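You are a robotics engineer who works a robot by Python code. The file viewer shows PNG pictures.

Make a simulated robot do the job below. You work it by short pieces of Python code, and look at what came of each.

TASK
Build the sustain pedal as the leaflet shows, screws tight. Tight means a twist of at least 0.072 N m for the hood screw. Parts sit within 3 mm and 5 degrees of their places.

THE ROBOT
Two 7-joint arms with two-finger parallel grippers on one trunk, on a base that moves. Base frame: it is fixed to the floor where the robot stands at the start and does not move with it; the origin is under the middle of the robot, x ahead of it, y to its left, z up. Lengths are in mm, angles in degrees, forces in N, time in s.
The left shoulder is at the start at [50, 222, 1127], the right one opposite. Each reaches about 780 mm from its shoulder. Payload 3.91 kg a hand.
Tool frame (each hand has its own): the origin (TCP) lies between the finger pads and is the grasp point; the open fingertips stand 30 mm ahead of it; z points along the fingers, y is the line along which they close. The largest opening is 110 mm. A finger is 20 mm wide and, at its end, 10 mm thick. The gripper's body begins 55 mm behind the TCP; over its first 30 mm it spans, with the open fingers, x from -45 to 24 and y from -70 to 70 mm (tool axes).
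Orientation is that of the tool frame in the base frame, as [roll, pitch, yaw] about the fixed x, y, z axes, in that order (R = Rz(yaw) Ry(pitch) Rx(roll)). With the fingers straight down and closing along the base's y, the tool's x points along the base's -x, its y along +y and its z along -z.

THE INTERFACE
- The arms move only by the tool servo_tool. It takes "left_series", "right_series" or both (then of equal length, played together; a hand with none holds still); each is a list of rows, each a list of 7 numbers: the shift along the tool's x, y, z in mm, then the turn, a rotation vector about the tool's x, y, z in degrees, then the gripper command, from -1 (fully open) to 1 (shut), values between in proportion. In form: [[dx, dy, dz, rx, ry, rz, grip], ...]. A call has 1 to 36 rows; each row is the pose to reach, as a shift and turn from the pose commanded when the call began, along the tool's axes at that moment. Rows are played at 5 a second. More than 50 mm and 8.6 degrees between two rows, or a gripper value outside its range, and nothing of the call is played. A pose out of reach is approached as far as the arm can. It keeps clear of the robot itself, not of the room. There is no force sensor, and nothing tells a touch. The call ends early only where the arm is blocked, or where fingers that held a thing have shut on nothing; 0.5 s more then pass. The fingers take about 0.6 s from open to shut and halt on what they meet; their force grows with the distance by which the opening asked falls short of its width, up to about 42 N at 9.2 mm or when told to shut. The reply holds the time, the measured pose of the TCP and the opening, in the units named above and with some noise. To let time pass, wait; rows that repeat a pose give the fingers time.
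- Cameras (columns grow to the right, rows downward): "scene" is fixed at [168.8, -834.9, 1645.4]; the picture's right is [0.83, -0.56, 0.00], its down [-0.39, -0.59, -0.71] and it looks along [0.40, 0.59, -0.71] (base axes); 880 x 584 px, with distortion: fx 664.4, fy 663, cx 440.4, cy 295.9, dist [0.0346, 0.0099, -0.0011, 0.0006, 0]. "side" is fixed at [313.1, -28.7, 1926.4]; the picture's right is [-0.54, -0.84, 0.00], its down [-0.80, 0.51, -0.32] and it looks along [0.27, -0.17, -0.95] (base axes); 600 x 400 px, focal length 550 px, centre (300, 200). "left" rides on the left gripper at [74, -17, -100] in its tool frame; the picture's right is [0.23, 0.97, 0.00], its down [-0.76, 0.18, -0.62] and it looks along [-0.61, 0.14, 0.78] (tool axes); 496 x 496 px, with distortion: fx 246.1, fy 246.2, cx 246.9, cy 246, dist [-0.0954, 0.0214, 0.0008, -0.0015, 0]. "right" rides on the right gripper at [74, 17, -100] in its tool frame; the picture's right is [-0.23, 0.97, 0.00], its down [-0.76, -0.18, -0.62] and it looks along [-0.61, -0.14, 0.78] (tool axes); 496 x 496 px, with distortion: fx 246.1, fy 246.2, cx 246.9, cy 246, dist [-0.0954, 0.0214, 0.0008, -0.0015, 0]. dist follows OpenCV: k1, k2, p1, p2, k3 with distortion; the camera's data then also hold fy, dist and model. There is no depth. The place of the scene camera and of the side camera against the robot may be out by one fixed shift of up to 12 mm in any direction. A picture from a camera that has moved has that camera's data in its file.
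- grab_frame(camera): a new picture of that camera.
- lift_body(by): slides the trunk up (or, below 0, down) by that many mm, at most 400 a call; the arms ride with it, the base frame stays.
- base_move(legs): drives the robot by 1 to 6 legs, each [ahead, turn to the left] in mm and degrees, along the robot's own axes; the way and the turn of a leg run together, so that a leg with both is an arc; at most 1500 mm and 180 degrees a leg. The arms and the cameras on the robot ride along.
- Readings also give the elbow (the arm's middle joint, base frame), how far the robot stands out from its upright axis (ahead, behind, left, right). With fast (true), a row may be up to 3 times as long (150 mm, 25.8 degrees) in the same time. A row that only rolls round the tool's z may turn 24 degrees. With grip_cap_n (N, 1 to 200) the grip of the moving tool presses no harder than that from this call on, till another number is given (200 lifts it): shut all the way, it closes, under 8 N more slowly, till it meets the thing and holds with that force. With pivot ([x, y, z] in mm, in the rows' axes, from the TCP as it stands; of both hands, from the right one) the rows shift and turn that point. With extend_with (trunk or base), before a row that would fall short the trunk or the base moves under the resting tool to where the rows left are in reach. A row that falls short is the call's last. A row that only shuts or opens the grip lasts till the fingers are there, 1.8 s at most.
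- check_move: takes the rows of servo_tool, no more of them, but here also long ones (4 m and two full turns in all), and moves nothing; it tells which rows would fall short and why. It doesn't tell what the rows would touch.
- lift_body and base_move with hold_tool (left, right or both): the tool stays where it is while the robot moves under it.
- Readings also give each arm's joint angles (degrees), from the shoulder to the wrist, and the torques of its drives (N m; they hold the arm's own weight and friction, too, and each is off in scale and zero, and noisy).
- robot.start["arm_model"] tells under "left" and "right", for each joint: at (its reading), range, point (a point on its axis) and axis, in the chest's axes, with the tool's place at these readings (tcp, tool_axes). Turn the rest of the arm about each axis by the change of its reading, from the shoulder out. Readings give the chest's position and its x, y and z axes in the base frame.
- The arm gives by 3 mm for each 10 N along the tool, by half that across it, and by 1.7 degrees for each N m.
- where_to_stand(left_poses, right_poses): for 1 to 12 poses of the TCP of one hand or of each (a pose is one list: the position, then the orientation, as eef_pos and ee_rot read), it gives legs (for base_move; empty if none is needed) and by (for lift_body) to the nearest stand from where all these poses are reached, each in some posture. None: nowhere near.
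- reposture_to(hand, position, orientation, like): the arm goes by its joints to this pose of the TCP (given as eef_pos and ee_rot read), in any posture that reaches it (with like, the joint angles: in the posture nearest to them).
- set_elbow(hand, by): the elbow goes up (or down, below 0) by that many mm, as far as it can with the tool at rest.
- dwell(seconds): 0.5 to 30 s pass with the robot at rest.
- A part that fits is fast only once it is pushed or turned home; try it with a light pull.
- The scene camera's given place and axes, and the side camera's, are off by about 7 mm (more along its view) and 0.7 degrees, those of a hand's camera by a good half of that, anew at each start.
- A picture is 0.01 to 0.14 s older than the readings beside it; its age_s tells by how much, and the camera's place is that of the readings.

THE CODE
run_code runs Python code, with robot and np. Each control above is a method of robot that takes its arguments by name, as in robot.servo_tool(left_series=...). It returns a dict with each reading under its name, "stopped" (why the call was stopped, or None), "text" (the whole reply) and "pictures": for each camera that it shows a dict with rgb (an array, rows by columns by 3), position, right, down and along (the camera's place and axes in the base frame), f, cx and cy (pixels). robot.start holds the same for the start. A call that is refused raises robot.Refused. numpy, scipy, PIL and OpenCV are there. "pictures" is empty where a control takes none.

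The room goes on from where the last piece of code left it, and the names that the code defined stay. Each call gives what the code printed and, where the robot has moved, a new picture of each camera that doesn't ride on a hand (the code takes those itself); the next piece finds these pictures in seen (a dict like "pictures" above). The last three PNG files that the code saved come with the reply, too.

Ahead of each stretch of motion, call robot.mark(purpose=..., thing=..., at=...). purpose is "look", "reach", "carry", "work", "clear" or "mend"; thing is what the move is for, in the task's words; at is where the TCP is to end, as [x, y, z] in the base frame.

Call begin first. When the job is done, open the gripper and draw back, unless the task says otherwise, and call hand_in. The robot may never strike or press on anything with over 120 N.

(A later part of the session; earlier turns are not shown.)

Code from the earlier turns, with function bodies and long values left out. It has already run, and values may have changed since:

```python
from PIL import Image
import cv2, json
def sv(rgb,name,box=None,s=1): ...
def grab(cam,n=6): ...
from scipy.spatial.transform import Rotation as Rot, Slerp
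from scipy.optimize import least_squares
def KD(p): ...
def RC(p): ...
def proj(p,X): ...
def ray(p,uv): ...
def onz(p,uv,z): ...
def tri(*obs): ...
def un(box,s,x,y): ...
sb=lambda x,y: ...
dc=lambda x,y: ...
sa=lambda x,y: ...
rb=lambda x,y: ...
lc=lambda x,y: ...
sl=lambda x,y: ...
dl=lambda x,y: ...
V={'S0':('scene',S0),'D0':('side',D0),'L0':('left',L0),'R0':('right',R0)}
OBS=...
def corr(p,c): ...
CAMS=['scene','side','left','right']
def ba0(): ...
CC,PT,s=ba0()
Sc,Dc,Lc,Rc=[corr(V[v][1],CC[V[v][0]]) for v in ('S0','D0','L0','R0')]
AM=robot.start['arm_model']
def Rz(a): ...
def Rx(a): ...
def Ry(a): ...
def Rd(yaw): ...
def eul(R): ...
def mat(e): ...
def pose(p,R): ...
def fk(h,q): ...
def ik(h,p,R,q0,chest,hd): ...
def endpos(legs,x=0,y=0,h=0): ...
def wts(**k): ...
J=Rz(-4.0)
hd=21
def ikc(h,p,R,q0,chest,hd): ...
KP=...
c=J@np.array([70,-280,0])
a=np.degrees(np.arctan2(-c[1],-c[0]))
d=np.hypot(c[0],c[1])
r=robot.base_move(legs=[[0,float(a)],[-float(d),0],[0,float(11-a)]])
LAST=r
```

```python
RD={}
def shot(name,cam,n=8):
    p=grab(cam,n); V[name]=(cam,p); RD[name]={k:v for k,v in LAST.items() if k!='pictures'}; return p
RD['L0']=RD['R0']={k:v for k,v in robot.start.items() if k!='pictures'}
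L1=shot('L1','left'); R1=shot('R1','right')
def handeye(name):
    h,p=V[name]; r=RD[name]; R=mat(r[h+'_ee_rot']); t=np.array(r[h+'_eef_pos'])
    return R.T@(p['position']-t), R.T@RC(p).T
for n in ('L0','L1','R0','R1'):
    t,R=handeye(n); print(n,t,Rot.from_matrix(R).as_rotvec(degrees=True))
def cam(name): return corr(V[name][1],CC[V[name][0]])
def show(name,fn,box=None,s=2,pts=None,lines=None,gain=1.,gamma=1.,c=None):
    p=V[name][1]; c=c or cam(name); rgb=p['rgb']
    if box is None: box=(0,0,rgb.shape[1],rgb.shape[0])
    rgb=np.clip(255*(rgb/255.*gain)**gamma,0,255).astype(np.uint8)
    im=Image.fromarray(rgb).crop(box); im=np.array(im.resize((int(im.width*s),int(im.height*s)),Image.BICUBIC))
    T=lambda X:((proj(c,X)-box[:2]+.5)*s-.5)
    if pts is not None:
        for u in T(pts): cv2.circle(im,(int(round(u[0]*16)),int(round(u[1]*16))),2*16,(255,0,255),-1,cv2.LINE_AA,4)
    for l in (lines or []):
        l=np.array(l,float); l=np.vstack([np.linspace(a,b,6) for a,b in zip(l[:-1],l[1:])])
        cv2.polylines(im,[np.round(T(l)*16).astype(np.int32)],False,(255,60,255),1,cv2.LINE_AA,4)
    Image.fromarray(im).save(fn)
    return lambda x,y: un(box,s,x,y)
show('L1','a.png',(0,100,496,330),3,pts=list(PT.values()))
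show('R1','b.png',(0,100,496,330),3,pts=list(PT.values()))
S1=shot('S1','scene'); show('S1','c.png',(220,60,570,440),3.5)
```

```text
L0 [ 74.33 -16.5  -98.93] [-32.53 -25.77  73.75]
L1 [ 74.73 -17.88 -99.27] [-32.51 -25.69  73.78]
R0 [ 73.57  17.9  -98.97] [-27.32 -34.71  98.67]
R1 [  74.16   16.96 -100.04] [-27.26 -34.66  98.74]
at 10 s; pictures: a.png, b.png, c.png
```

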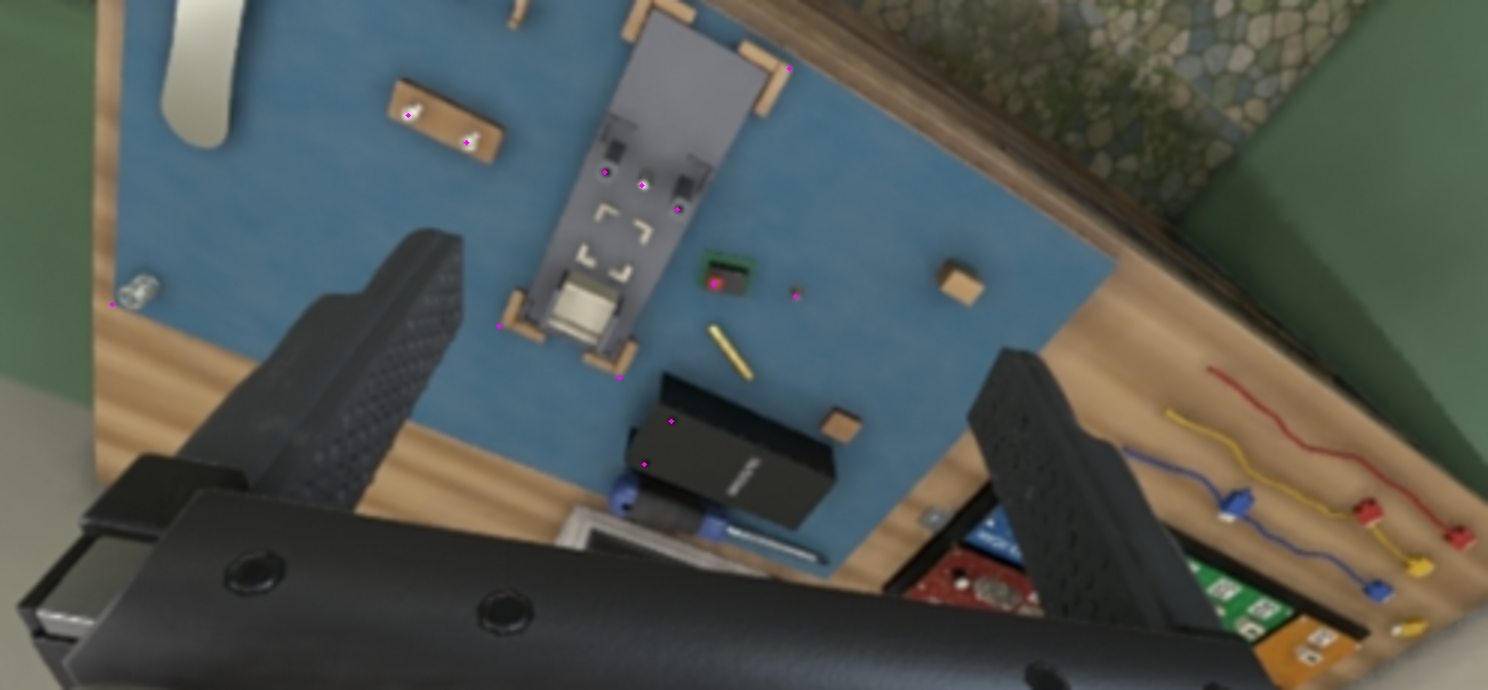

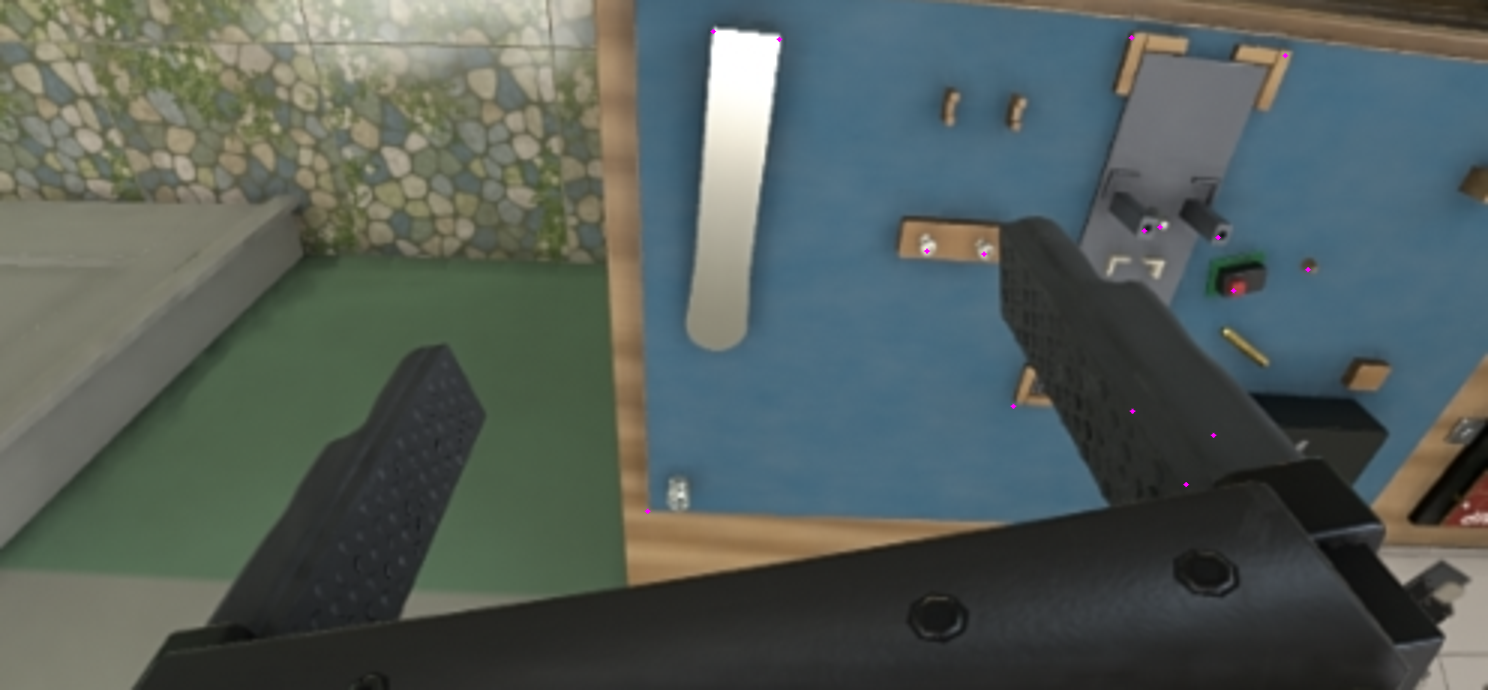

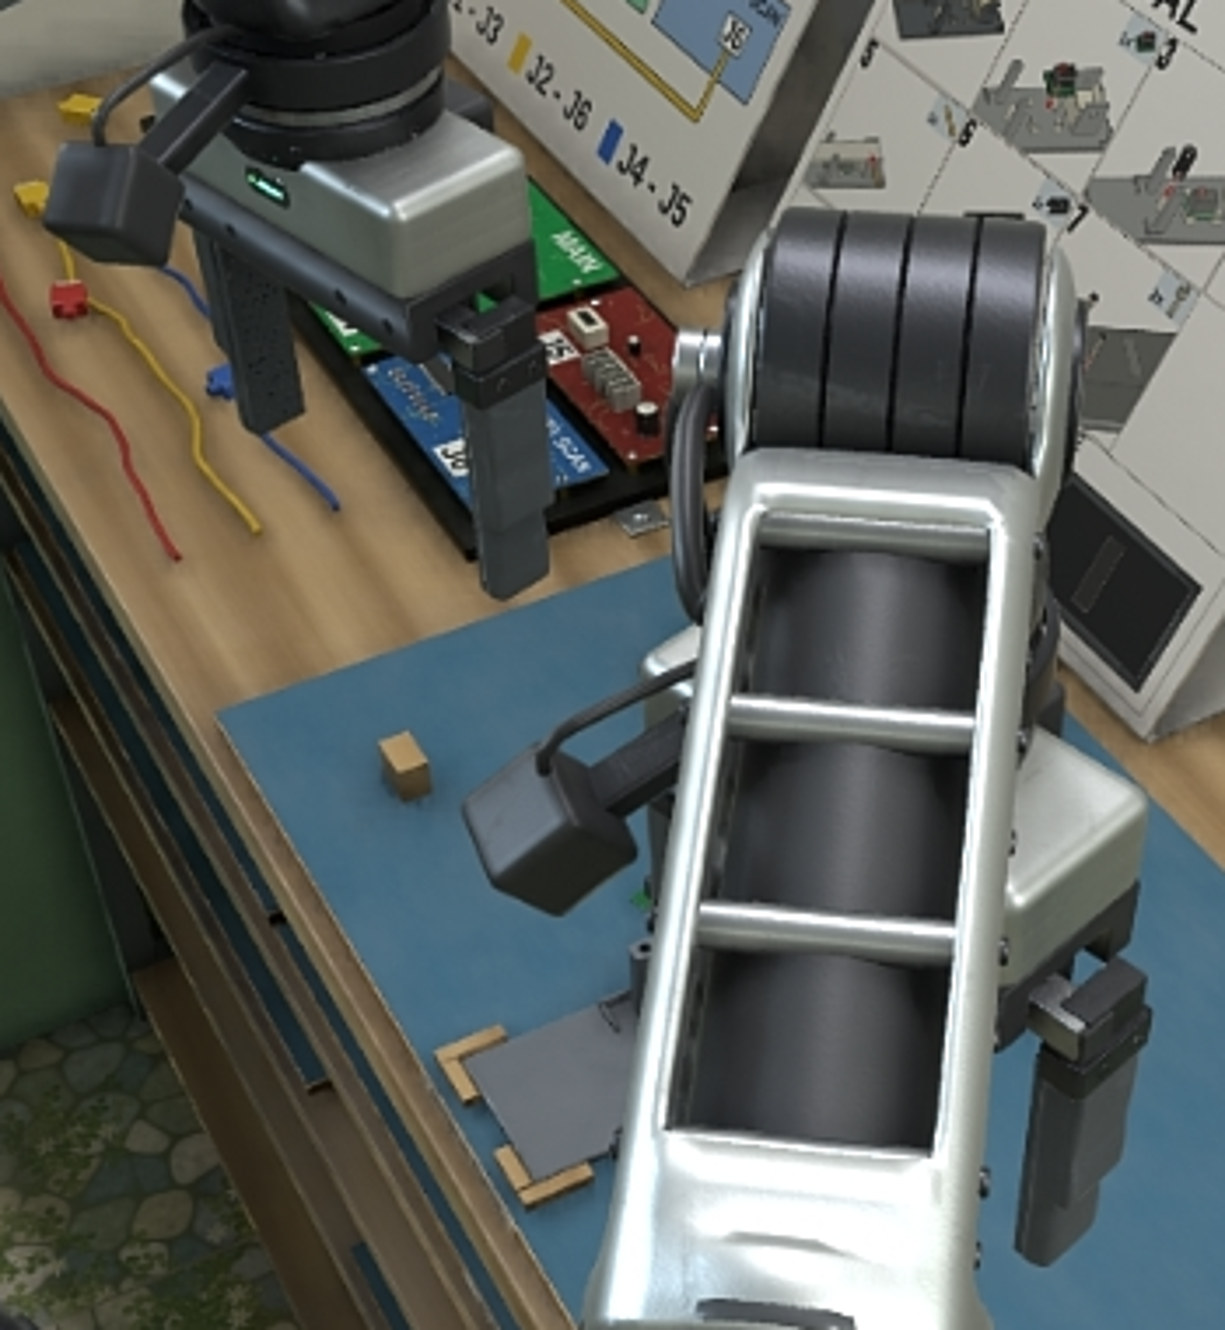

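```python
HE={}
def upd_he():
    for h in ('left','right'):
        a=[handeye(n) for n in V if V[n][0]==h]
        HE[h]=(np.mean([x[0] for x in a],0),Rot.from_matrix([x[1] for x in a]).mean().as_matrix())
upd_he()
def tool_of(p,h):
    R=RC(p).T@HE[h][1].T; return p['position']-R@HE[h][0],R
def toolv(name): return tool_of(V[name][1],V[name][0])
def tool(h): return tool_of(robot.grab_frame(camera=h)['pictures'][h],h)
def fingers(name,w=None):
    t,R=toolv(name); w=w or RD[name][V[name][0]+'_width']
    return [np.array([[10,s*w/2,0],[10,s*w/2,30],[-10,s*w/2,30],[-10,s*w/2,0]])@R.T+t for s in (1,-1)]
fL=show('L1','a.png',(110,160,380,280),5.5,lines=fingers('L1'),gamma=.6)
fR=show('R1','b.png',(110,160,380,280),5.5,lines=fingers('R1'),gamma=.6)
Dc=cam('D0'); Sc=cam('S0')
sw=np.array([onz(Dc,dc(*u),890) for u in [(401,535),(470,592),(387,676),(320,610)]]); print(sw,sw.mean(0))
d=sw[0]+sw[1]-sw[2]-sw[3]; print(np.degrees(np.arctan2(d[1],d[0])),np.linalg.norm(d)/2,np.linalg.norm(sw[0]-sw[1]))
pk=np.array([tri((Dc,dc(*u)),(Sc,sb(*v)))[0] for u,v in [((520,405),(778,200)),((617,355),(845,287)),((685,465),(700,353)),((590,522),(630,263))]]); print(pk,pk.mean(0))
def chest(): 
    a=np.array(LAST['chest axes']); return np.array(LAST['chest position']),np.degrees(np.arctan2(a[0][1],a[0][0]))
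q=np.array(LAST['left_joint angles'])
for p,y in [([518,-230,985],102),([518,-230,925],102),([520,-303,985],-4),([520,-303,928],-4)]:
    q,e,el=ikc('left',p,Rd(y),q,*chest()); print(q.round(0),round(e,1),el.round(0))
```

```text
[[ 531.87 -240.75  890.  ]
 [ 507.65 -247.76  890.  ]
 [ 500.14 -214.9   890.  ]
 [ 526.02 -209.67  890.  ]] [ 516.42 -228.27  890.  ]
-78.2016795288871 32.65611350810727 25.216617642989444
[[ 544.   -288.74  897.19]
 [ 541.28 -319.98  898.3 ]
 [ 503.9  -317.54  897.32]
 [ 505.03 -285.89  896.77]] [ 523.55 -303.04  897.39]
[100.   2. -96.  70. 102. -88. 157.] 0.0 [ 338.   -5. 1180.]
[ 92.   2. -96.  71.  94. -85. 158.] 0.0 [ 342.   -3. 1138.]
[ 99. -12. -94.  57. 100. -90.  52.] 0.0 [ 343.  -75. 1171.]
[ 91. -12. -94.  57.  93. -87.  53.] 0.0 [ 346.  -73. 1131.]
at 10 s; pictures: a.png, b.png
```

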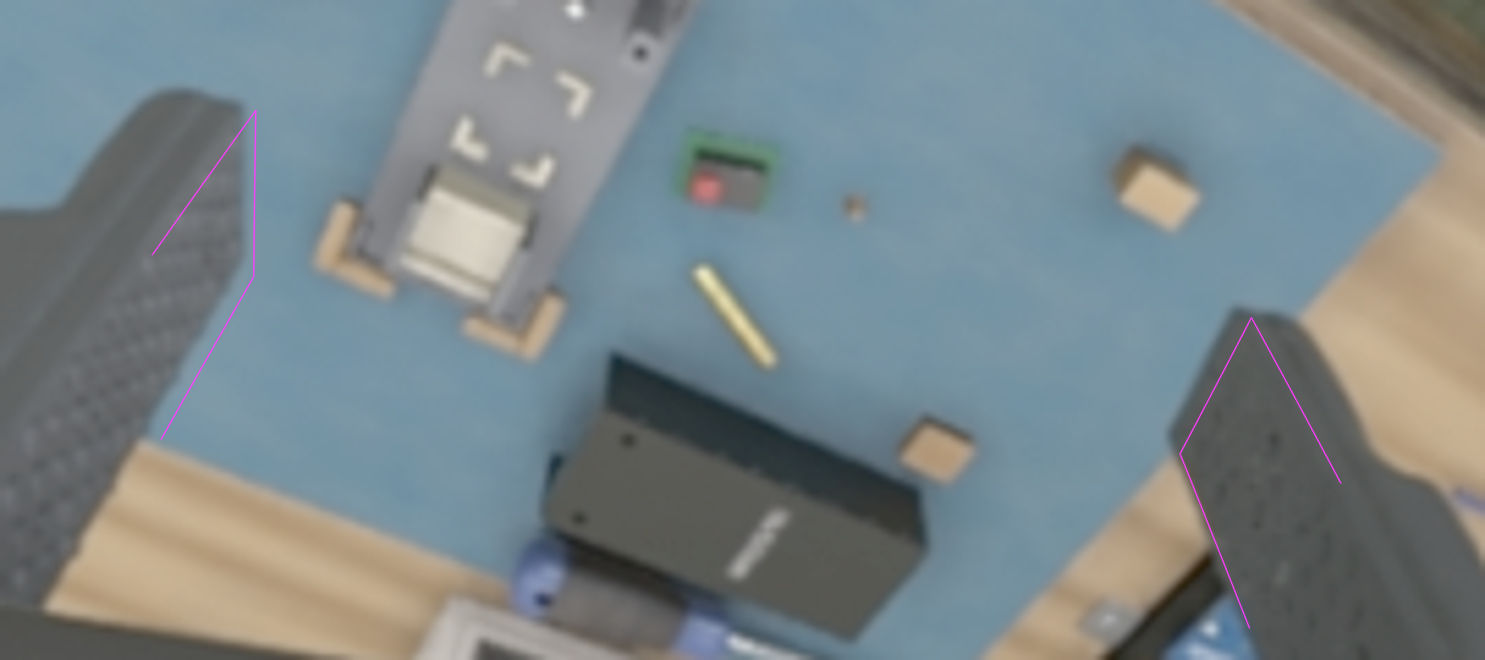

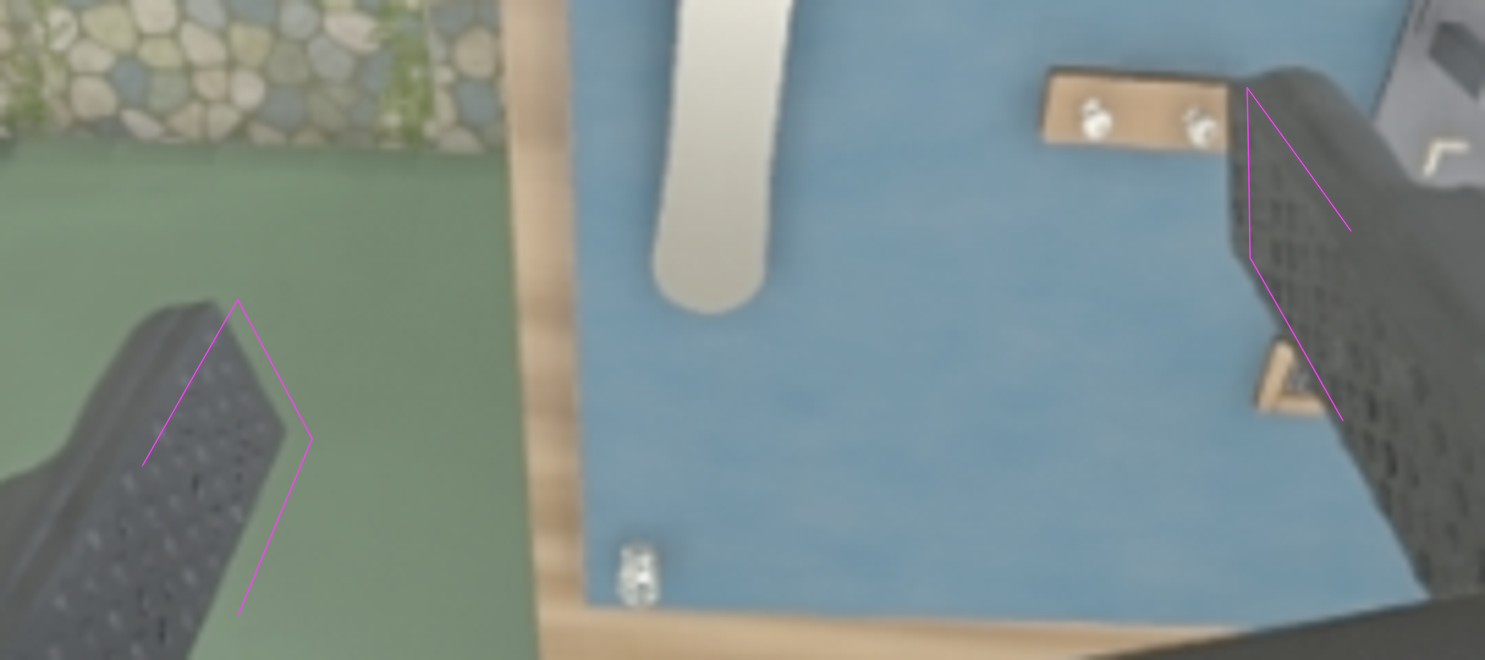

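```python
FO={'left':[((1,-55),fL(242,105)),((-1,-55),fL(243,262)),((1,55),fL(1234,308)),((-1,55),fL(1169,437))],
    'right':[((1,-55),fR(214,300)),((-1,-55),fR(287,429)),((1,55),fR(1228,78)),((-1,55),fR(1231,245))]}
from scipy.ndimage import map_coordinates
def blob(name,uv,rad,kind):
    rgb=V[name][1]['rgb'].astype(float)
    g={'dark':-rgb.mean(2),'light':rgb.mean(2),'red':rgb[...,0]-rgb[...,1:].mean(2)}[kind]
    uv=np.array(uv,float); xs=np.linspace(-rad,rad,41); X,Y=np.meshgrid(xs,xs); m=X**2+Y**2<=rad**2
    for _ in range(12):
        a=map_coordinates(g,[Y+uv[1],X+uv[0]],order=1); lo=np.percentile(a[m],25); hi=a[m].max()
        w=np.clip((a-lo)/(hi-lo)-.35,0,.3)*m
        uv=uv+np.array([(w*X).sum(),(w*Y).sum()])/w.sum()
    return uv
KIND={'postL':('dark',4),'postR':('dark',4),'hoodh1':('dark',5),'hoodh2':('dark',5),'red0':('red',9)}
SIG={n:.6 for n in OBS}; SIG.update(postL=.2,postR=.2,hoodh1=.2,hoodh2=.2,scr1=.9,scr2=.9,peg=.9,peg0=1.,red0=.8)
def auto(view,names,init=None):
    c=cam(view)
    for n in names:
        k,r=KIND[n]; u0=OBS[n][view] if view in OBS[n] else proj(c,PT[n])[0]
        rad=max(2.,r*c['f']/((PT[n]-c['position'])@c['along'])); u=blob(view,u0,rad,k); OBS[n][view]=u; print(view,n,(u-u0).round(1),end='; ')
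    print()
for v in ('S0','D0','L0','L1'): auto(v,['postL','postR','hoodh1','hoodh2'])
auto('R0',['postL','postR']); auto('R1',['postL','postR','red0']); auto('L1',['red0'])
f3=lambda x,y: un((0,100),3,x,y)
for n,u in dict(jigFL=(790,68),jigBR=(499,326),jigBL=(620,377),scr1=(468,143),scr2=(408,114),peg=(643,185)).items(): OBS[n]['L1']=f3(*u)
for n,u in dict(jigFL=(1290,50),jigFR=(1133,33),jigBR=(1015,403),levA=(714,27),levB=(781,35),scr1=(985,251),scr2=(928,247),matBR=(650,510)).items(): OBS[n]['R1']=f3(*u)
VC={}
def cam(name):
    c=corr(V[name][1],CC[V[name][0]]); return corr(c,VC[name]) if name in VC else c
from scipy.sparse import lil_matrix
EXTRA=[]
def ba(sv_=(.15,.03),verbose=True):
    global CC,PT,VC,FW
    upd_he()
    names=[n for n in OBS if len(OBS[n])>=2]
    X0=[PT[n] if n in PT else tri(*[(cam(v),uv) for v,uv in OBS[n].items()])[0] for n in names]
    used=sorted({v for n in names for v in OBS[n]}); hv=[v for v in used if V[v][0] in('left','right')]
    idx={v:[i for i,n in enumerate(names) if v in OBS[n]] for v in used}
    uv={v:np.array([OBS[names[i]][v] for i in idx[v]]) for v in used}; sg={v:np.array([SIG.get(names[i],.6) for i in idx[v]])[:,None] for v in used}
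    tc={h:dict(V['L0' if h=='left' else 'R0'][1],position=HE[h][0],right=HE[h][1][:,0],down=HE[h][1][:,1],along=HE[h][1][:,2]) for h in HE}
    o=26+6*len(hv)
    def f(x,rep=False):
        cc={c:x[6*i:6*i+6] for i,c in enumerate(CAMS)}; X=x[o:].reshape(-1,3); r=[]
        for v in used:
            c=corr(V[v][1],cc[V[v][0]])
            if v in hv:
                k=26+6*hv.index(v); c=corr(c,x[k:k+6]); r.append(x[k:k+6]/np.repeat(sv_,3))
            e=proj(c,X[idx[v]])-uv[v]; r.append((e/sg[v]).ravel())
            if rep:
                for i,ei,s_ in zip(idx[v],e,sg[v]):
                    if np.abs(ei).max()>2.2*s_[0]: print('  out',v,names[i],ei)
        for c in CAMS: r.append(cc[c]/([7,7,8,.45,.45,.45] if c in('scene','side') else [2,2,3,.25,.25,.25]))
        for h in FO:
            e=proj(corr(tc[h],cc[h]),[[a[0]*(10+x[24]),a[1],30+x[25]] for a,_ in FO[h]])-np.array([u for _,u in FO[h]]); r.append(e.ravel()/.4)
            if rep: print(h,'finger res',e.ravel())
        r.append(x[24:26]/[.5,.3])
        for fn in EXTRA: r.append(np.atleast_1d(fn(dict(zip(names,X)))))
        return np.concatenate(r)
    x0=np.r_[np.concatenate([CC[c] for c in CAMS]),0,0,np.concatenate([VC.get(v,np.zeros(6)) for v in hv]),np.ravel(X0)]
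    s=least_squares(f,x0,loss='soft_l1',max_nfev=25,x_scale='jac')
    CC={c:s.x[6*i:6*i+6] for i,c in enumerate(CAMS)}; VC={v:s.x[26+6*i:32+6*i] for i,v in enumerate(hv)}; PT.update(dict(zip(names,s.x[o:].reshape(-1,3)))); FW=s.x[24:26]
    if verbose:
        f(s.x,True); print('rms',np.sqrt(np.mean(s.fun**2)),FW)
        for c in CC: print(c,CC[c])
        for n in names: print(n,PT[n],end='; ')
ba()
```

```text
S0 postL [-0.3  0.1]; S0 postR [-0.1 -0.1]; S0 hoodh1 [0.  0.1]; S0 hoodh2 [-0.  0.]; 
D0 postL [-0.1 -0.1]; D0 postR [-0.1 -0. ]; D0 hoodh1 [ 0. -0.]; D0 hoodh2 [-0.1  0. ]; 
L0 postL [ 0. -0.]; L0 postR [-0.2  0.1]; L0 hoodh1 [-0.4  1. ]; L0 hoodh2 [ 0.2 -0.2]; 
L1 postL [ 0.6 -0.2]; L1 postR [ 0.5 -0.1]; L1 hoodh1 [ 0.4 -0.3]; L1 hoodh2 [ 0.5 -0.5]; 
R0 postL [-0.   0.1]; R0 postR [0.1 0. ]; 
R1 postL [ 1.3 -0.8]; R1 postR [ 1.1 -0.8]; R1 red0 [ 1.3 -1. ]; 
L1 red0 [ 0.6 -0.4]; 
  out L0 hoodh1 [ 0.1  -0.86]
  out R1 levA [22.17  2.7 ]
  out R1 levB [-21.68  -1.95]
left finger res [ 0.17 -0.05 -0.1   0.01  0.14 -0.02 -0.06  0.1 ]
right finger res [ 0.02 -0.34  0.01  0.4  -0.21  0.38  0.13 -0.3 ]
rms 3.4826364387984277 [-0.53  0.01]
scene [-1.53  2.35 -2.71 -0.26 -0.45 -0.25]
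side [8.83 0.15 1.5  0.07 0.01 0.53]
left [ 1.12  0.89 -1.18  0.04 -0.17  0.25]
right [4.14 0.98 2.86 0.04 0.1  0.2 ]
postL [ 471.55 -275.14  933.63]; postR [ 468.52 -318.88  933.67]; peg [ 475.16 -297.52  911.83]; red0 [ 516.48 -234.16  908.41]; hoodh1 [ 611.59 -223.22  931.65]; hoodh2 [ 655.35 -226.2   931.23]; scr1 [ 493.34 -396.82  909.88]; scr2 [ 490.94 -430.6   910.57]; jigFL [ 385.   -247.06  895.29]; jigFR [ 379.23 -335.23  896.49]; jigBR [ 610.58 -351.54  897.73]; jigBL [ 617.28 -263.15  896.23]; matFR [ 357.85 -584.95  889.01]; matBR [ 712.51 -611.6   888.96]; peg0 [ 508.   -179.55  895.66]; levA [ 380.22 -515.85  907.44]; levB [ 377.2  -547.01  906.97];
at 10 s; pictures: none, as the robot has not moved
```

```python
OBS['levA']['R1'],OBS['levB']['R1']=OBS['levB']['R1'],OBS['levA']['R1']; del OBS['hoodh1']['L0']
ba(); print()
CMD={}; GR={'left':-1.,'right':-1.}
def sync(h): CMD[h]=tool(h)
def gw(w): return float(np.clip(1-2*w/110.,-1,1))
def plan(h,wps,v=40,w=8.2,n=None,ease=True,blend=True):
    """wps: list of (p,R,grip or None); returns list of (p,R,g)"""
    p0,R0=CMD[h]; P=[np.array(p0)]; Rs=[R0]; G=[GR[h]]
    for wp in wps:
        P.append(P[-1] if wp[0] is None else np.array(wp[0],float)); Rs.append(Rs[-1] if len(wp)<2 or wp[1] is None else wp[1]); G.append(G[-1] if len(wp)<3 or wp[2] is None else wp[2])
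    L=[max(np.linalg.norm(P[i+1]-P[i])/v,np.degrees(Rot.from_matrix(Rs[i+1]@Rs[i].T).magnitude())/w,1e-3) for i in range(len(wps))]
    T=np.r_[0,np.cumsum(L)]; sl_=Slerp(T,Rot.from_matrix(Rs))
    m=int(np.ceil(T[-1]+(1.0 if ease and T[-1]>1 else 0)-1e-6)); m=max(m,n or 1)
    st=np.ones(m)
    if ease and m>2: st[0]=st[-1]=.5
    ts=np.clip(np.cumsum(st)/st.sum()*T[-1],0,T[-1])
    return [(np.array([np.interp(t,T,[p[k] for p in P]) for k in range(3)]),sl_(t).as_matrix(),float(np.interp(t,T,G))) for t in ts]
def torows(h,seq):
    p0,R0=CMD[h]
    return [[float(a) for a in np.r_[R0.T@(p-p0),Rot.from_matrix(R0.T@R).as_rotvec(degrees=True),g]] for p,R,g in seq]
HEL={'left':[],'right':[]}
def play(seqs,quiet=False,**kw):
    global LAST
    n=max(len(s) for s in seqs.values()); seqs={h:s+[s[-1]]*(n-len(s)) for h,s in seqs.items()}
    for i in range(0,n,36):
        r=robot.servo_tool(**{h+'_series':torows(h,s[i:i+36]) for h,s in seqs.items()},**kw); LAST=r
        for h,s in seqs.items(): e=s[i:i+36][-1]; CMD[h]=(e[0],e[1]); GR[h]=e[2]
        if r['stopped']: print('STOPPED',r['text']); break
    for h in seqs:
        p,R=tool(h)
        HEL[h].append(np.r_[R.T@(np.array(r[h+'_eef_pos'])-p),Rot.from_matrix(R.T@mat(r[h+'_ee_rot'])).as_rotvec(degrees=True)])
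        if not quiet: print(h,'t',r['t'],'pos',p,'err',p-CMD[h][0],'rot err',Rot.from_matrix(R@CMD[h][1].T).as_rotvec(degrees=True),'w',r[h+'_width'],'\n   q',r[h+'_joint angles'],'tau',r[h+'_joint torques'])
    return r
def go(h,*wps,v=40,w=8.2,n=None,ease=True,**kw): return play({h:plan(h,wps,v,w,n,ease)},**kw)
def grip(h,g,n=1,**kw): return play({h:[(CMD[h][0],CMD[h][1],g)]*n},**kw)
def check(h,*wps,**k):
    s=plan(h,wps,**k); s=s[::int(np.ceil(len(s)/35))]+[s[-1]]
    print(robot.check_move(**{h+'_series':torows(h,s)})['text'])
def mark(p,t,at): robot.mark(purpose=p,thing=t,at=[float(a) for a in at])
sync('left'); sync('right')
wp=([515,-227,985],Rd(102),gw(40))
check('left',wp)
```

```text
left finger res [ 0.17 -0.03 -0.08  0.02  0.13 -0.02 -0.06  0.1 ]
right finger res [ 0.01 -0.37 -0.    0.37 -0.21  0.37  0.14 -0.3 ]
rms 0.428990445623802 [-0.53  0.02]
scene [-2.09  1.71 -2.94 -0.31 -0.4  -0.24]
side [ 8.35 -0.23  0.91  0.06  0.04  0.53]
left [ 1.23  0.86 -1.21  0.03 -0.21  0.25]
right [4.24 0.95 2.87 0.02 0.07 0.18]
postL [ 471.62 -275.33  933.6 ]; postR [ 468.57 -319.08  933.69]; peg [ 475.23 -297.73  911.81]; red0 [ 516.61 -234.34  908.26]; hoodh1 [ 611.86 -223.31  931.17]; hoodh2 [ 655.57 -226.44  931.11]; scr1 [ 493.36 -397.04  909.95]; scr2 [ 490.95 -430.82  910.68]; jigFL [ 385.09 -247.23  895.2 ]; jigFR [ 379.27 -335.43  896.51]; jigBR [ 610.69 -351.78  897.67]; jigBL [ 617.48 -263.37  896.03]; matFR [ 357.74 -585.16  889.2 ]; matBR [ 712.58 -611.98  888.99]; peg0 [ 508.16 -179.74  895.5 ]; levA [ 380.45 -515.67  907.56]; levB [ 376.45 -547.83  907.48]; 
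every row is in reach
at 10 s; pictures: scene, side
```

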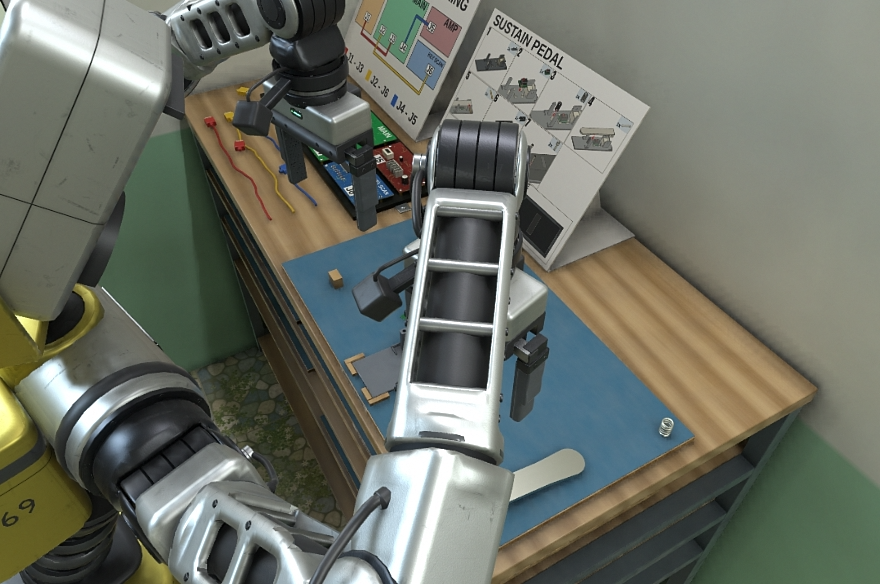

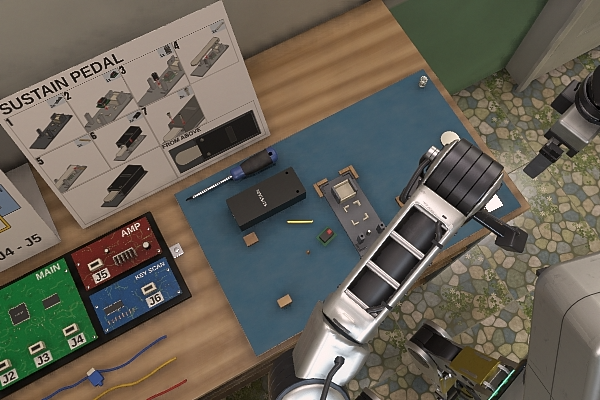

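```python
wp=([515,-227,965],Rd(102),gw(36))
mark('reach','switch',[515,-227,927])
go('left',wp)
shot('L2','left')
show('L2','a.png',(0,0,496,330),3,pts=list(PT.values()),lines=fingers('L2'))
```

```text
left t 13.1 pos [ 514.43 -225.12  964.62] err [-0.57  1.88 -0.38] rot err [ 0.05 -0.06  0.06] w 36.1 
   q [106.7, 0.8, -109.4, 71.6, 112.2, -78.0, 155.4] tau [20.83, 0.43, 4.06, -1.81, -0.11, -0.11, -0.03]
at 13 s; pictures: scene, side, a.png
```

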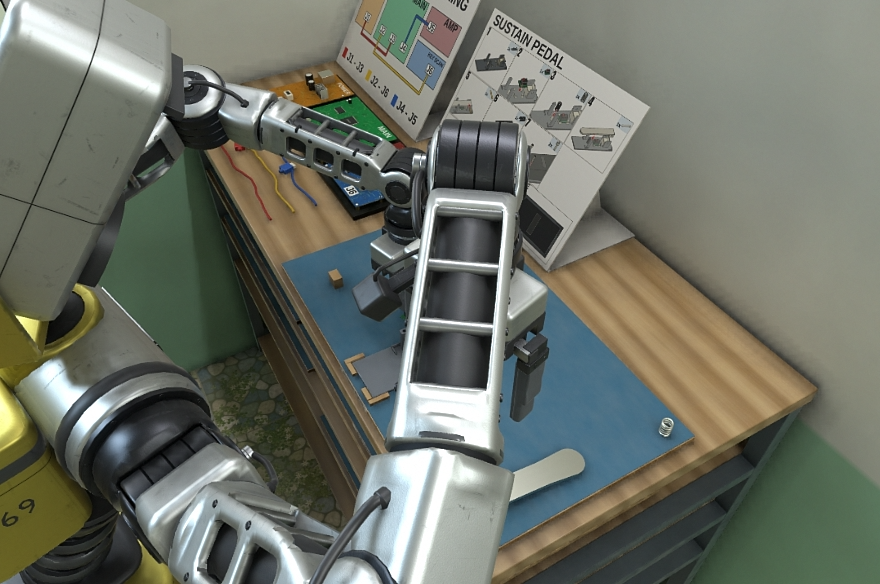

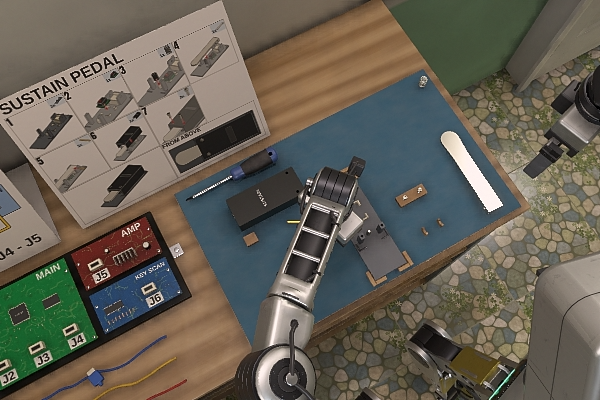

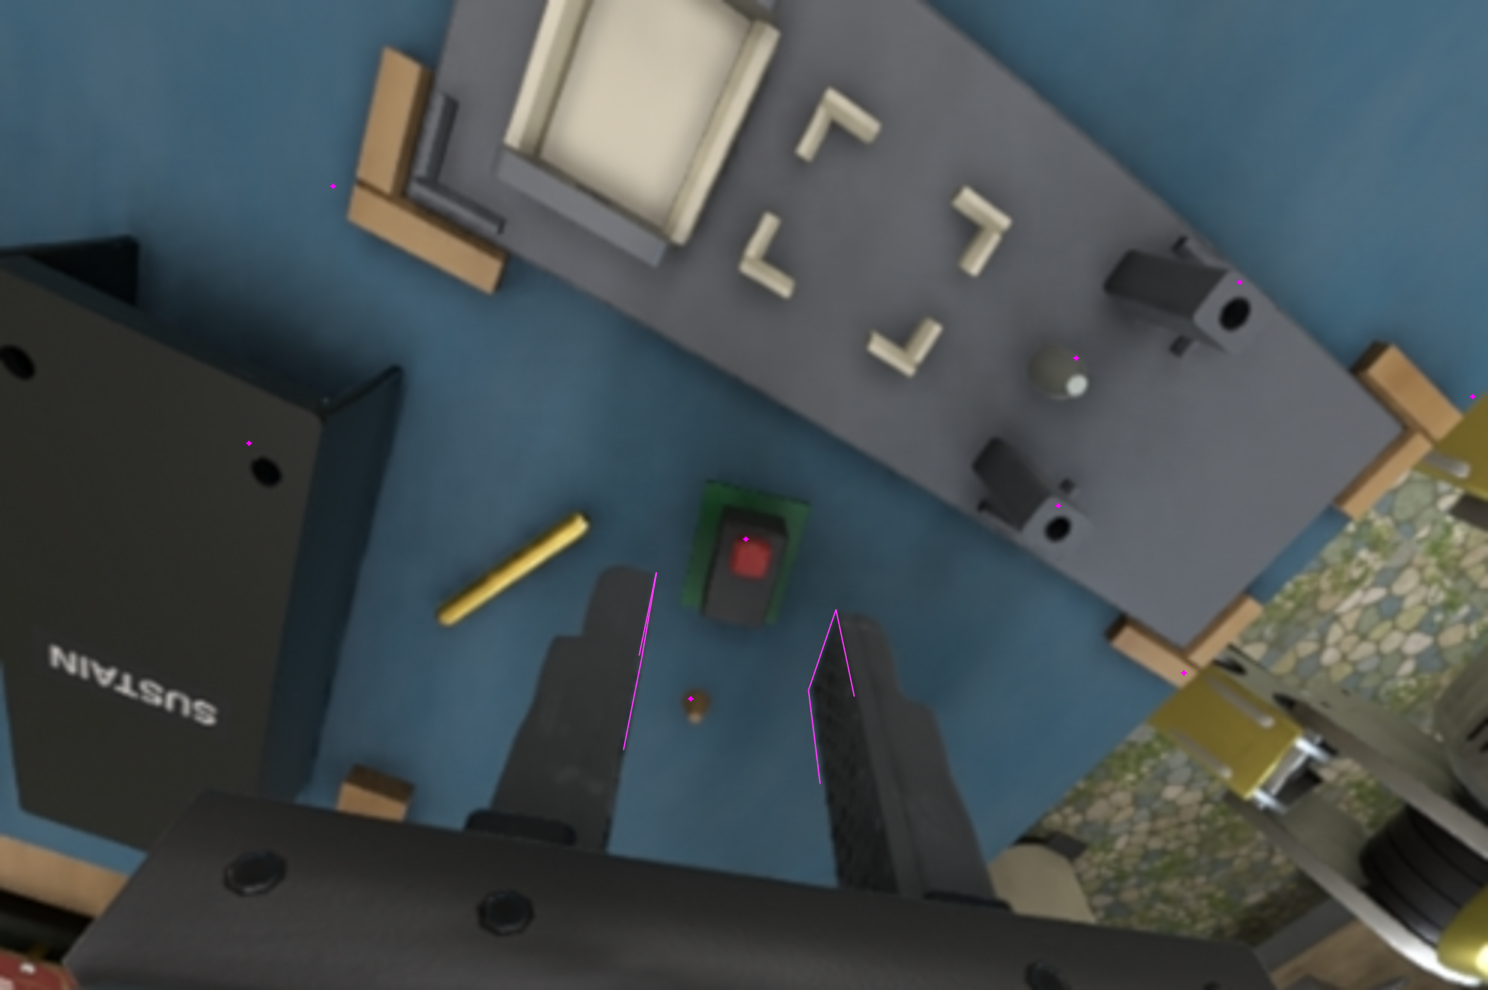

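```python
f=lambda x,y: un((0,0),3,x,y)
for n,u in dict(postL=(1058,528),postR=(1235,313),hoodh1=(266,471),hoodh2=(16,361),red0=(751,560),peg=(1077,385),jigBL=(347,217),peg0=(696,715)).items(): OBS[n]['L2']=f(*u)
auto('L2',['postL','postR','hoodh1'])
print(LAST['text']); print(HEL)
ba()
print(); print(VC)
ba((1.5,.15)); print(); print(VC)
```

```text
L2 postL [-0.1  0.1]; L2 postR [-0.2  0.2]; L2 hoodh1 [-0.1  0.2]; 
t: 13.1
left_eef_pos: [517.2, -226.2, 963.9]
left_ee_rot: [180.0, 0.0, -77.9]
left_width: 36.1
left_joint angles: [106.7, 0.8, -109.4, 71.6, 112.2, -78.0, 155.4]
left_joint torques: [20.83, 0.43, 4.06, -1.81, -0.11, -0.11, -0.03]
left_elbow: [333.5, -9.4, 1206.6]
right_eef_pos: [390.4, -540.1, 1202.1]
right_ee_rot: [179.8, 0.0, -167.6]
right_width: 110.0
right_joint angles: [2.9, 120.2, 34.4, 110.8, -46.0, 108.4, -143.0]
right_joint torques: [3.54, 7.52, 3.3, -4.16, 0.06, 0.0, -0.03]
right_elbow: [205.4, -736.6, 1286.7]
left joints allow a turn about the tool's z of: [330.0, -20.0]
trunk travel left (down, up): [-369.0, 113.0]
robot x, y, heading: [46.6, -284.4, 12.4]
stands out: [527.0, 293.0, 293.0, 547.0]
chest position: [46.5, -283.5, 1128.5]
chest axes: [[0.9773, 0.2116, 0.0], [-0.2116, 0.9773, 0.0], [0.0, 0.0, 1.0]]
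{'left': [array([ 1.63, -2.48,  0.73, -0.07,  0.03, -0.04])], 'right': []}
left finger res [ 0.37  0.26  0.    0.41 -0.38 -0.11 -0.58 -0.02]
right finger res [-0.03 -0.42 -0.1   0.57 -0.17  0.39  0.08 -0.19]
rms 0.606229259107885 [-0.49  0.01]
scene [ 3.33  4.42 -1.68 -0.09 -0.93 -0.18]
side [ 7.54  0.96  3.57 -0.07  0.03  0.36]
left [-0.89  0.07 -2.01  0.01  0.31  0.43]
right [2.89 1.8  2.86 0.35 0.53 0.24]
postL [ 469.67 -272.61  933.77]; postR [ 466.68 -316.39  933.7 ]; peg [ 472.92 -294.86  912.44]; red0 [ 514.23 -231.34  908.85]; hoodh1 [ 608.86 -220.3   931.93]; hoodh2 [ 652.38 -223.28  931.78]; scr1 [ 491.87 -394.02  908.97]; scr2 [ 489.67 -427.8   909.3 ]; jigFL [ 382.88 -244.7   896.26]; jigFR [ 377.63 -332.68  896.33]; jigBR [ 608.49 -348.4   897.22]; jigBL [ 614.6 -260.   896.5]; matFR [ 357.3  -582.5   887.26]; matBR [ 710.84 -608.03  887.6 ]; peg0 [ 505.4  -177.    896.86]; levA [ 379.52 -513.26  906.2 ]; levB [ 375.59 -545.51  906.19]; 
{'L0': array([-0.04, -0.04, -0.04,  0.02, -0.02,  0.  ]), 'L1': array([ 0.12,  0.05,  0.02, -0.02,  0.13,  0.01]), 'L2': array([ 0.01, -0.13, -0.09,  0.01, -0.  ,  0.  ]), 'R0': array([ 0.02, -0.08, -0.04,  0.03,  0.01, -0.  ]), 'R1': array([ 0.03,  0.04,  0.04, -0.02,  0.  ,  0.01])}
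left finger res [ 0.19 -0.03 -0.13  0.06  0.07 -0.02 -0.15  0.05]
right finger res [ 0.02 -0.56 -0.04  0.21 -0.14  0.53  0.14 -0.15]
rms 0.41905140773968746 [-0.53  0.  ]
scene [-0.75  3.63 -1.45 -0.18 -0.57 -0.35]
side [6.71 0.7  2.07 0.02 0.1  0.39]
left [-0.22  0.03 -1.5  -0.01  0.06  0.3 ]
right [4.14 0.99 2.83 0.03 0.11 0.09]
postL [ 470.89 -274.23  933.29]; postR [ 467.91 -317.97  933.38]; peg [ 474.2  -296.49  912.04]; red0 [ 515.6  -232.97  908.26]; hoodh1 [ 610.5  -221.85  931.36]; hoodh2 [ 654.23 -224.93  931.36]; scr1 [ 492.91 -395.75  909.45]; scr2 [ 490.61 -429.5   910.05]; jigFL [ 384.31 -246.26  894.89]; jigFR [ 378.77 -334.46  896.05]; jigBR [ 609.84 -350.25  897.57]; jigBL [ 616.12 -261.82  896.22]; matFR [ 357.68 -584.37  889.37]; matBR [ 711.98 -609.91  889.21]; peg0 [ 506.86 -178.49  896.18]; levA [ 380.29 -514.83  907.44]; levB [ 376.38 -546.96  907.32]; 
{'L0': array([-0.09, -0.11,  0.06,  0.01,  0.01, -0.02]), 'L1': array([ 0.25,  0.13, -0.11, -0.02,  0.06,  0.  ]), 'L2': array([-0.35, -1.88, -1.72,  0.04, -0.03,  0.07]), 'R0': array([ 0.52, -0.46, -0.84,  0.05,  0.03, -0.04]), 'R1': array([ 0.96, -0.22,  0.29, -0.01,  0.03,  0.  ])}
at 13 s; pictures: none, as the robot has not moved
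```

```python
HE={'left':(np.array([74.,-17,-100]),HE['left'][1]),'right':(np.array([74.,17,-100]),HE['right'][1])}
EP={'left':'l1','right':'r1'}
VCMD={'L2':('l1',CMD['left'],.5),'R1':('r1',CMD['right'],.5)}
_p=V['L1'][1]; _R=RC(_p).T@HE['left'][1].T
VCMD['L1']=('l1',(_p['position']-_R@np.array([74.53,-17.19,-99.1]),_R),.5)
def shot(name,c_,n=8,sig=.5):
    p=grab(c_,n); V[name]=(c_,p); RD[name]={k:v for k,v in LAST.items() if k!='pictures'}
    if c_ in EP: VCMD[name]=(EP[c_],CMD[c_],sig)
    TP.pop(name,None); return p
TP={}; EO={}; C0=np.array([520.,-300,960])
def rv(v): return Rot.from_rotvec(np.radians(v)).as_matrix()
def lg(R): return Rot.from_matrix(R).as_rotvec(degrees=True)
def eapply(e,p,R): D=rv(e[3:]); return C0+D@(p-C0)+e[:3],D@R
def einv(e,p,R): D=rv(e[3:]); return C0+D.T@(np.array(p)-e[:3]-C0),D.T@R
def mkcam(h,t,R,cc):
    b=V['L0' if h=='left' else 'R0'][1]; M=R@HE[h][1]
    return corr(dict(b,position=t+R@HE[h][0],right=M[:,0],down=M[:,1],along=M[:,2]),cc)
def toolv(name):
    if name in TP: return TP[name]
    if name in VCMD: ep,(p,R),_=VCMD[name]; return eapply(EO.get(ep,np.zeros(6)),p,R)
    return tool_of(V[name][1],V[name][0])
def cam(name):
    h=V[name][0]
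    return mkcam(h,*toolv(name),CC[h]) if h in EP else corr(V[name][1],CC[h])
def priors(v):
    h=V[v][0]; return tool_of(V[v][1],h),(np.array(RD[v][h+'_eef_pos']),mat(RD[v][h+'_ee_rot']))
def ba(verbose=True,pts=True):
    global CC,FW
    names=[n for n in OBS if len(OBS[n])>=2]
    X0=[PT[n] if n in PT else tri(*[(cam(v),uv) for v,uv in OBS[n].items()])[0] for n in names]
    used=sorted({v for n in names for v in OBS[n]}); hv=[v for v in used if V[v][0] in EP]
    eps=sorted({VCMD[v][0] for v in hv if v in VCMD})
    idx={v:[i for i,n in enumerate(names) if v in OBS[n]] for v in used}
    uv={v:np.array([OBS[names[i]][v] for i in idx[v]]) for v in used}; sg={v:np.array([SIG.get(names[i],.6) for i in idx[v]])[:,None] for v in used}
    T0={v:toolv(v) for v in hv}; PR={v:priors(v) for v in hv}
    oe=26+6*len(hv); o=oe+6*len(eps); N=o+3*len(names)
    def f(x,rep=False,dep=None):
        cc={c:x[6*i:6*i+6] for i,c in enumerate(CAMS)}; X=x[o:].reshape(-1,3); r=[]
        def add(a,cols):
            r.append(np.ravel(a))
            if dep is not None: dep.extend([cols]*np.size(a))
        for v in used:
            h=V[v][0]; ci=6*CAMS.index(h); cols=list(range(ci,ci+6))
            if v in hv:
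                k=26+6*hv.index(v); vc=list(range(k,k+6)); cols+=vc; t=T0[v][0]+x[k:k+3]; R=rv(x[k+3:k+6])@T0[v][1]; c=mkcam(h,t,R,cc[h]); out=[]
                for (a,b) in PR[v]: e=np.r_[a-t,lg(b@R.T)]; add(e/np.repeat([1.2,.08],3),vc); out.append(e)
                if v in VCMD:
                    ep,(a,b),s_=VCMD[v]; ke=oe+6*eps.index(ep); a,b=eapply(x[ke:ke+6],a,b); e=np.r_[a-t,lg(b@R.T)]; add(e/np.repeat([s_,s_*.16],3),vc+list(range(ke,ke+6))); out.append(e)
                if rep: print(v,*out)
            else: c=corr(V[v][1],cc[h])
            e=proj(c,X[idx[v]])-uv[v]; r.append((e/sg[v]).ravel())
            if dep is not None:
                for i in idx[v]: dep.extend([cols+[o+3*i,o+3*i+1,o+3*i+2]]*2)
            if rep:
                for i,ei,s_ in zip(idx[v],e,sg[v]):
                    if np.abs(ei).max()>2.2*s_[0]: print('  out',v,names[i],ei)
        for i,c in enumerate(CAMS): add(cc[c]/([7,7,8,.45,.45,.45] if c in('scene','side') else [2.5,2.5,3,.25,.25,.25]),list(range(6*i,6*i+6)))
        for h in FO:
            ci=6*CAMS.index(h)
            e=proj(mkcam(h,np.zeros(3),np.eye(3),cc[h]),[[a[0]*(10+x[24]),a[1],30+x[25]] for a,_ in FO[h]])-np.array([u for _,u in FO[h]]); add(e/.4,list(range(ci,ci+6))+[24,25])
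            if rep: print(h,'finger res',e.ravel())
        add(x[24:26]/[.5,.3],[24,25])
        for i in range(len(eps)): add(x[oe+6*i:oe+6*i+6]/np.repeat([4,.3],3),list(range(oe+6*i,oe+6*i+6)))
        for ns,fn in EXTRA:
            if all(n in names for n in ns): add(fn(*[X[names.index(n)] for n in ns]),[o+3*names.index(n)+j for n in ns for j in range(3)])
        return np.concatenate(r)
    x0=np.r_[np.concatenate([CC[c] for c in CAMS]),FW,np.zeros(6*len(hv)),np.concatenate([EO.get(e,np.zeros(6)) for e in eps]),np.ravel(X0)]
    dep=[]; f(x0,dep=dep); Sp=lil_matrix((len(dep),N),dtype=int)
    for i,cs in enumerate(dep): Sp[i,cs]=1
    from scipy.optimize._numdiff import approx_derivative,group_columns
    Sp=Sp.tocsr(); gr=group_columns(Sp)
    s=least_squares(f,x0,jac=lambda x:approx_derivative(f,x,method='2-point',abs_step=1e-5,sparsity=(Sp,gr)).toarray(),loss='soft_l1',max_nfev=30,x_scale='jac'); x=s.x
    if verbose: f(x,True)
    CC={c:x[6*i:6*i+6] for i,c in enumerate(CAMS)}; FW=x[24:26]
    for i,v in enumerate(hv): k=26+6*i; TP[v]=(T0[v][0]+x[k:k+3],rv(x[k+3:k+6])@T0[v][1])
    for i,e in enumerate(eps): EO[e]=x[oe+6*i:oe+6*i+6]
    PT.update(dict(zip(names,x[o:].reshape(-1,3))))
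    print('rms',np.sqrt(np.mean(s.fun**2)),FW,{c:CC[c] for c in('left','right')},EO)
    if pts: print('; '.join(f'{n} {PT[n]}' for n in names))
ba()
fa=show('L2','a.png',(130,140,310,250),8,gamma=.7)
fb=show('L2','b.png',(150,0,440,195),5.2,gamma=.9)
```

```text
L0 [-0.23  0.63 -0.62  0.01 -0.01  0.01] [ 0.06  0.1   0.41  0.01  0.01 -0.01]
L1 [-0.48 -0.55 -0.19  0.    0.02 -0.02] [ 0.16  0.39  0.59 -0.03 -0.03 -0.03] [ 0.42 -0.11 -0.08 -0.   -0.02  0.01]
L2 [-1.35  1.3  -0.48  0.03 -0.01  0.02] [ 1.17  0.73 -0.3  -0.01  0.03  0.05] [-0.44  0.11  0.1  -0.01 -0.01 -0.03]
R0 [ 0.75 -0.2  -0.48 -0.01 -0.03 -0.  ] [ 0.25 -1.12  0.5   0.    0.   -0.03]
R1 [-0.3  -0.67  0.14 -0.01  0.02 -0.01] [-0.09 -0.57  0.14 -0.01 -0.01  0.02] [-0.01 -0.02  0.01 -0.    0.   -0.  ]
left finger res [ 0.32  0.02 -0.04  0.12 -0.03 -0.01 -0.23  0.07]
right finger res [ 0.01 -0.62 -0.09  0.21 -0.14  0.55  0.1  -0.13]
rms 0.42420697066610336 [-0.53 -0.01] {'left': array([ 0.21,  0.01, -1.02,  0.09,  0.15,  0.32]), 'right': array([4.14, 1.03, 3.22, 0.15, 0.27, 0.09])} {'l1': array([ 0.62,  0.18, -0.7 , -0.01, -0.04,  0.03]), 'r1': array([ 0.39,  1.14, -0.55,  0.  , -0.02,  0.01])}
postL [ 470.35 -273.66  933.48]; postR [ 467.4  -317.35  933.54]; peg [ 473.64 -295.9   912.22]; red0 [ 514.91 -232.46  908.52]; hoodh1 [ 609.51 -221.32  931.63]; hoodh2 [ 653.14 -224.28  931.54]; scr1 [ 492.43 -395.    909.45]; scr2 [ 490.18 -428.74  910.  ]; jigFL [ 383.79 -245.75  895.32]; jigFR [ 378.33 -333.88  896.27]; jigBR [ 609.05 -349.45  897.63]; jigBL [ 615.23 -261.14  896.45]; matFR [ 357.66 -583.48  889.  ]; matBR [ 711.32 -608.66  888.93]; peg0 [ 506.11 -178.07  896.35]; levA [ 380.15 -514.1   907.24]; levB [ 376.28 -546.22  907.08]
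at 13 s; pictures: a.png, b.png
```

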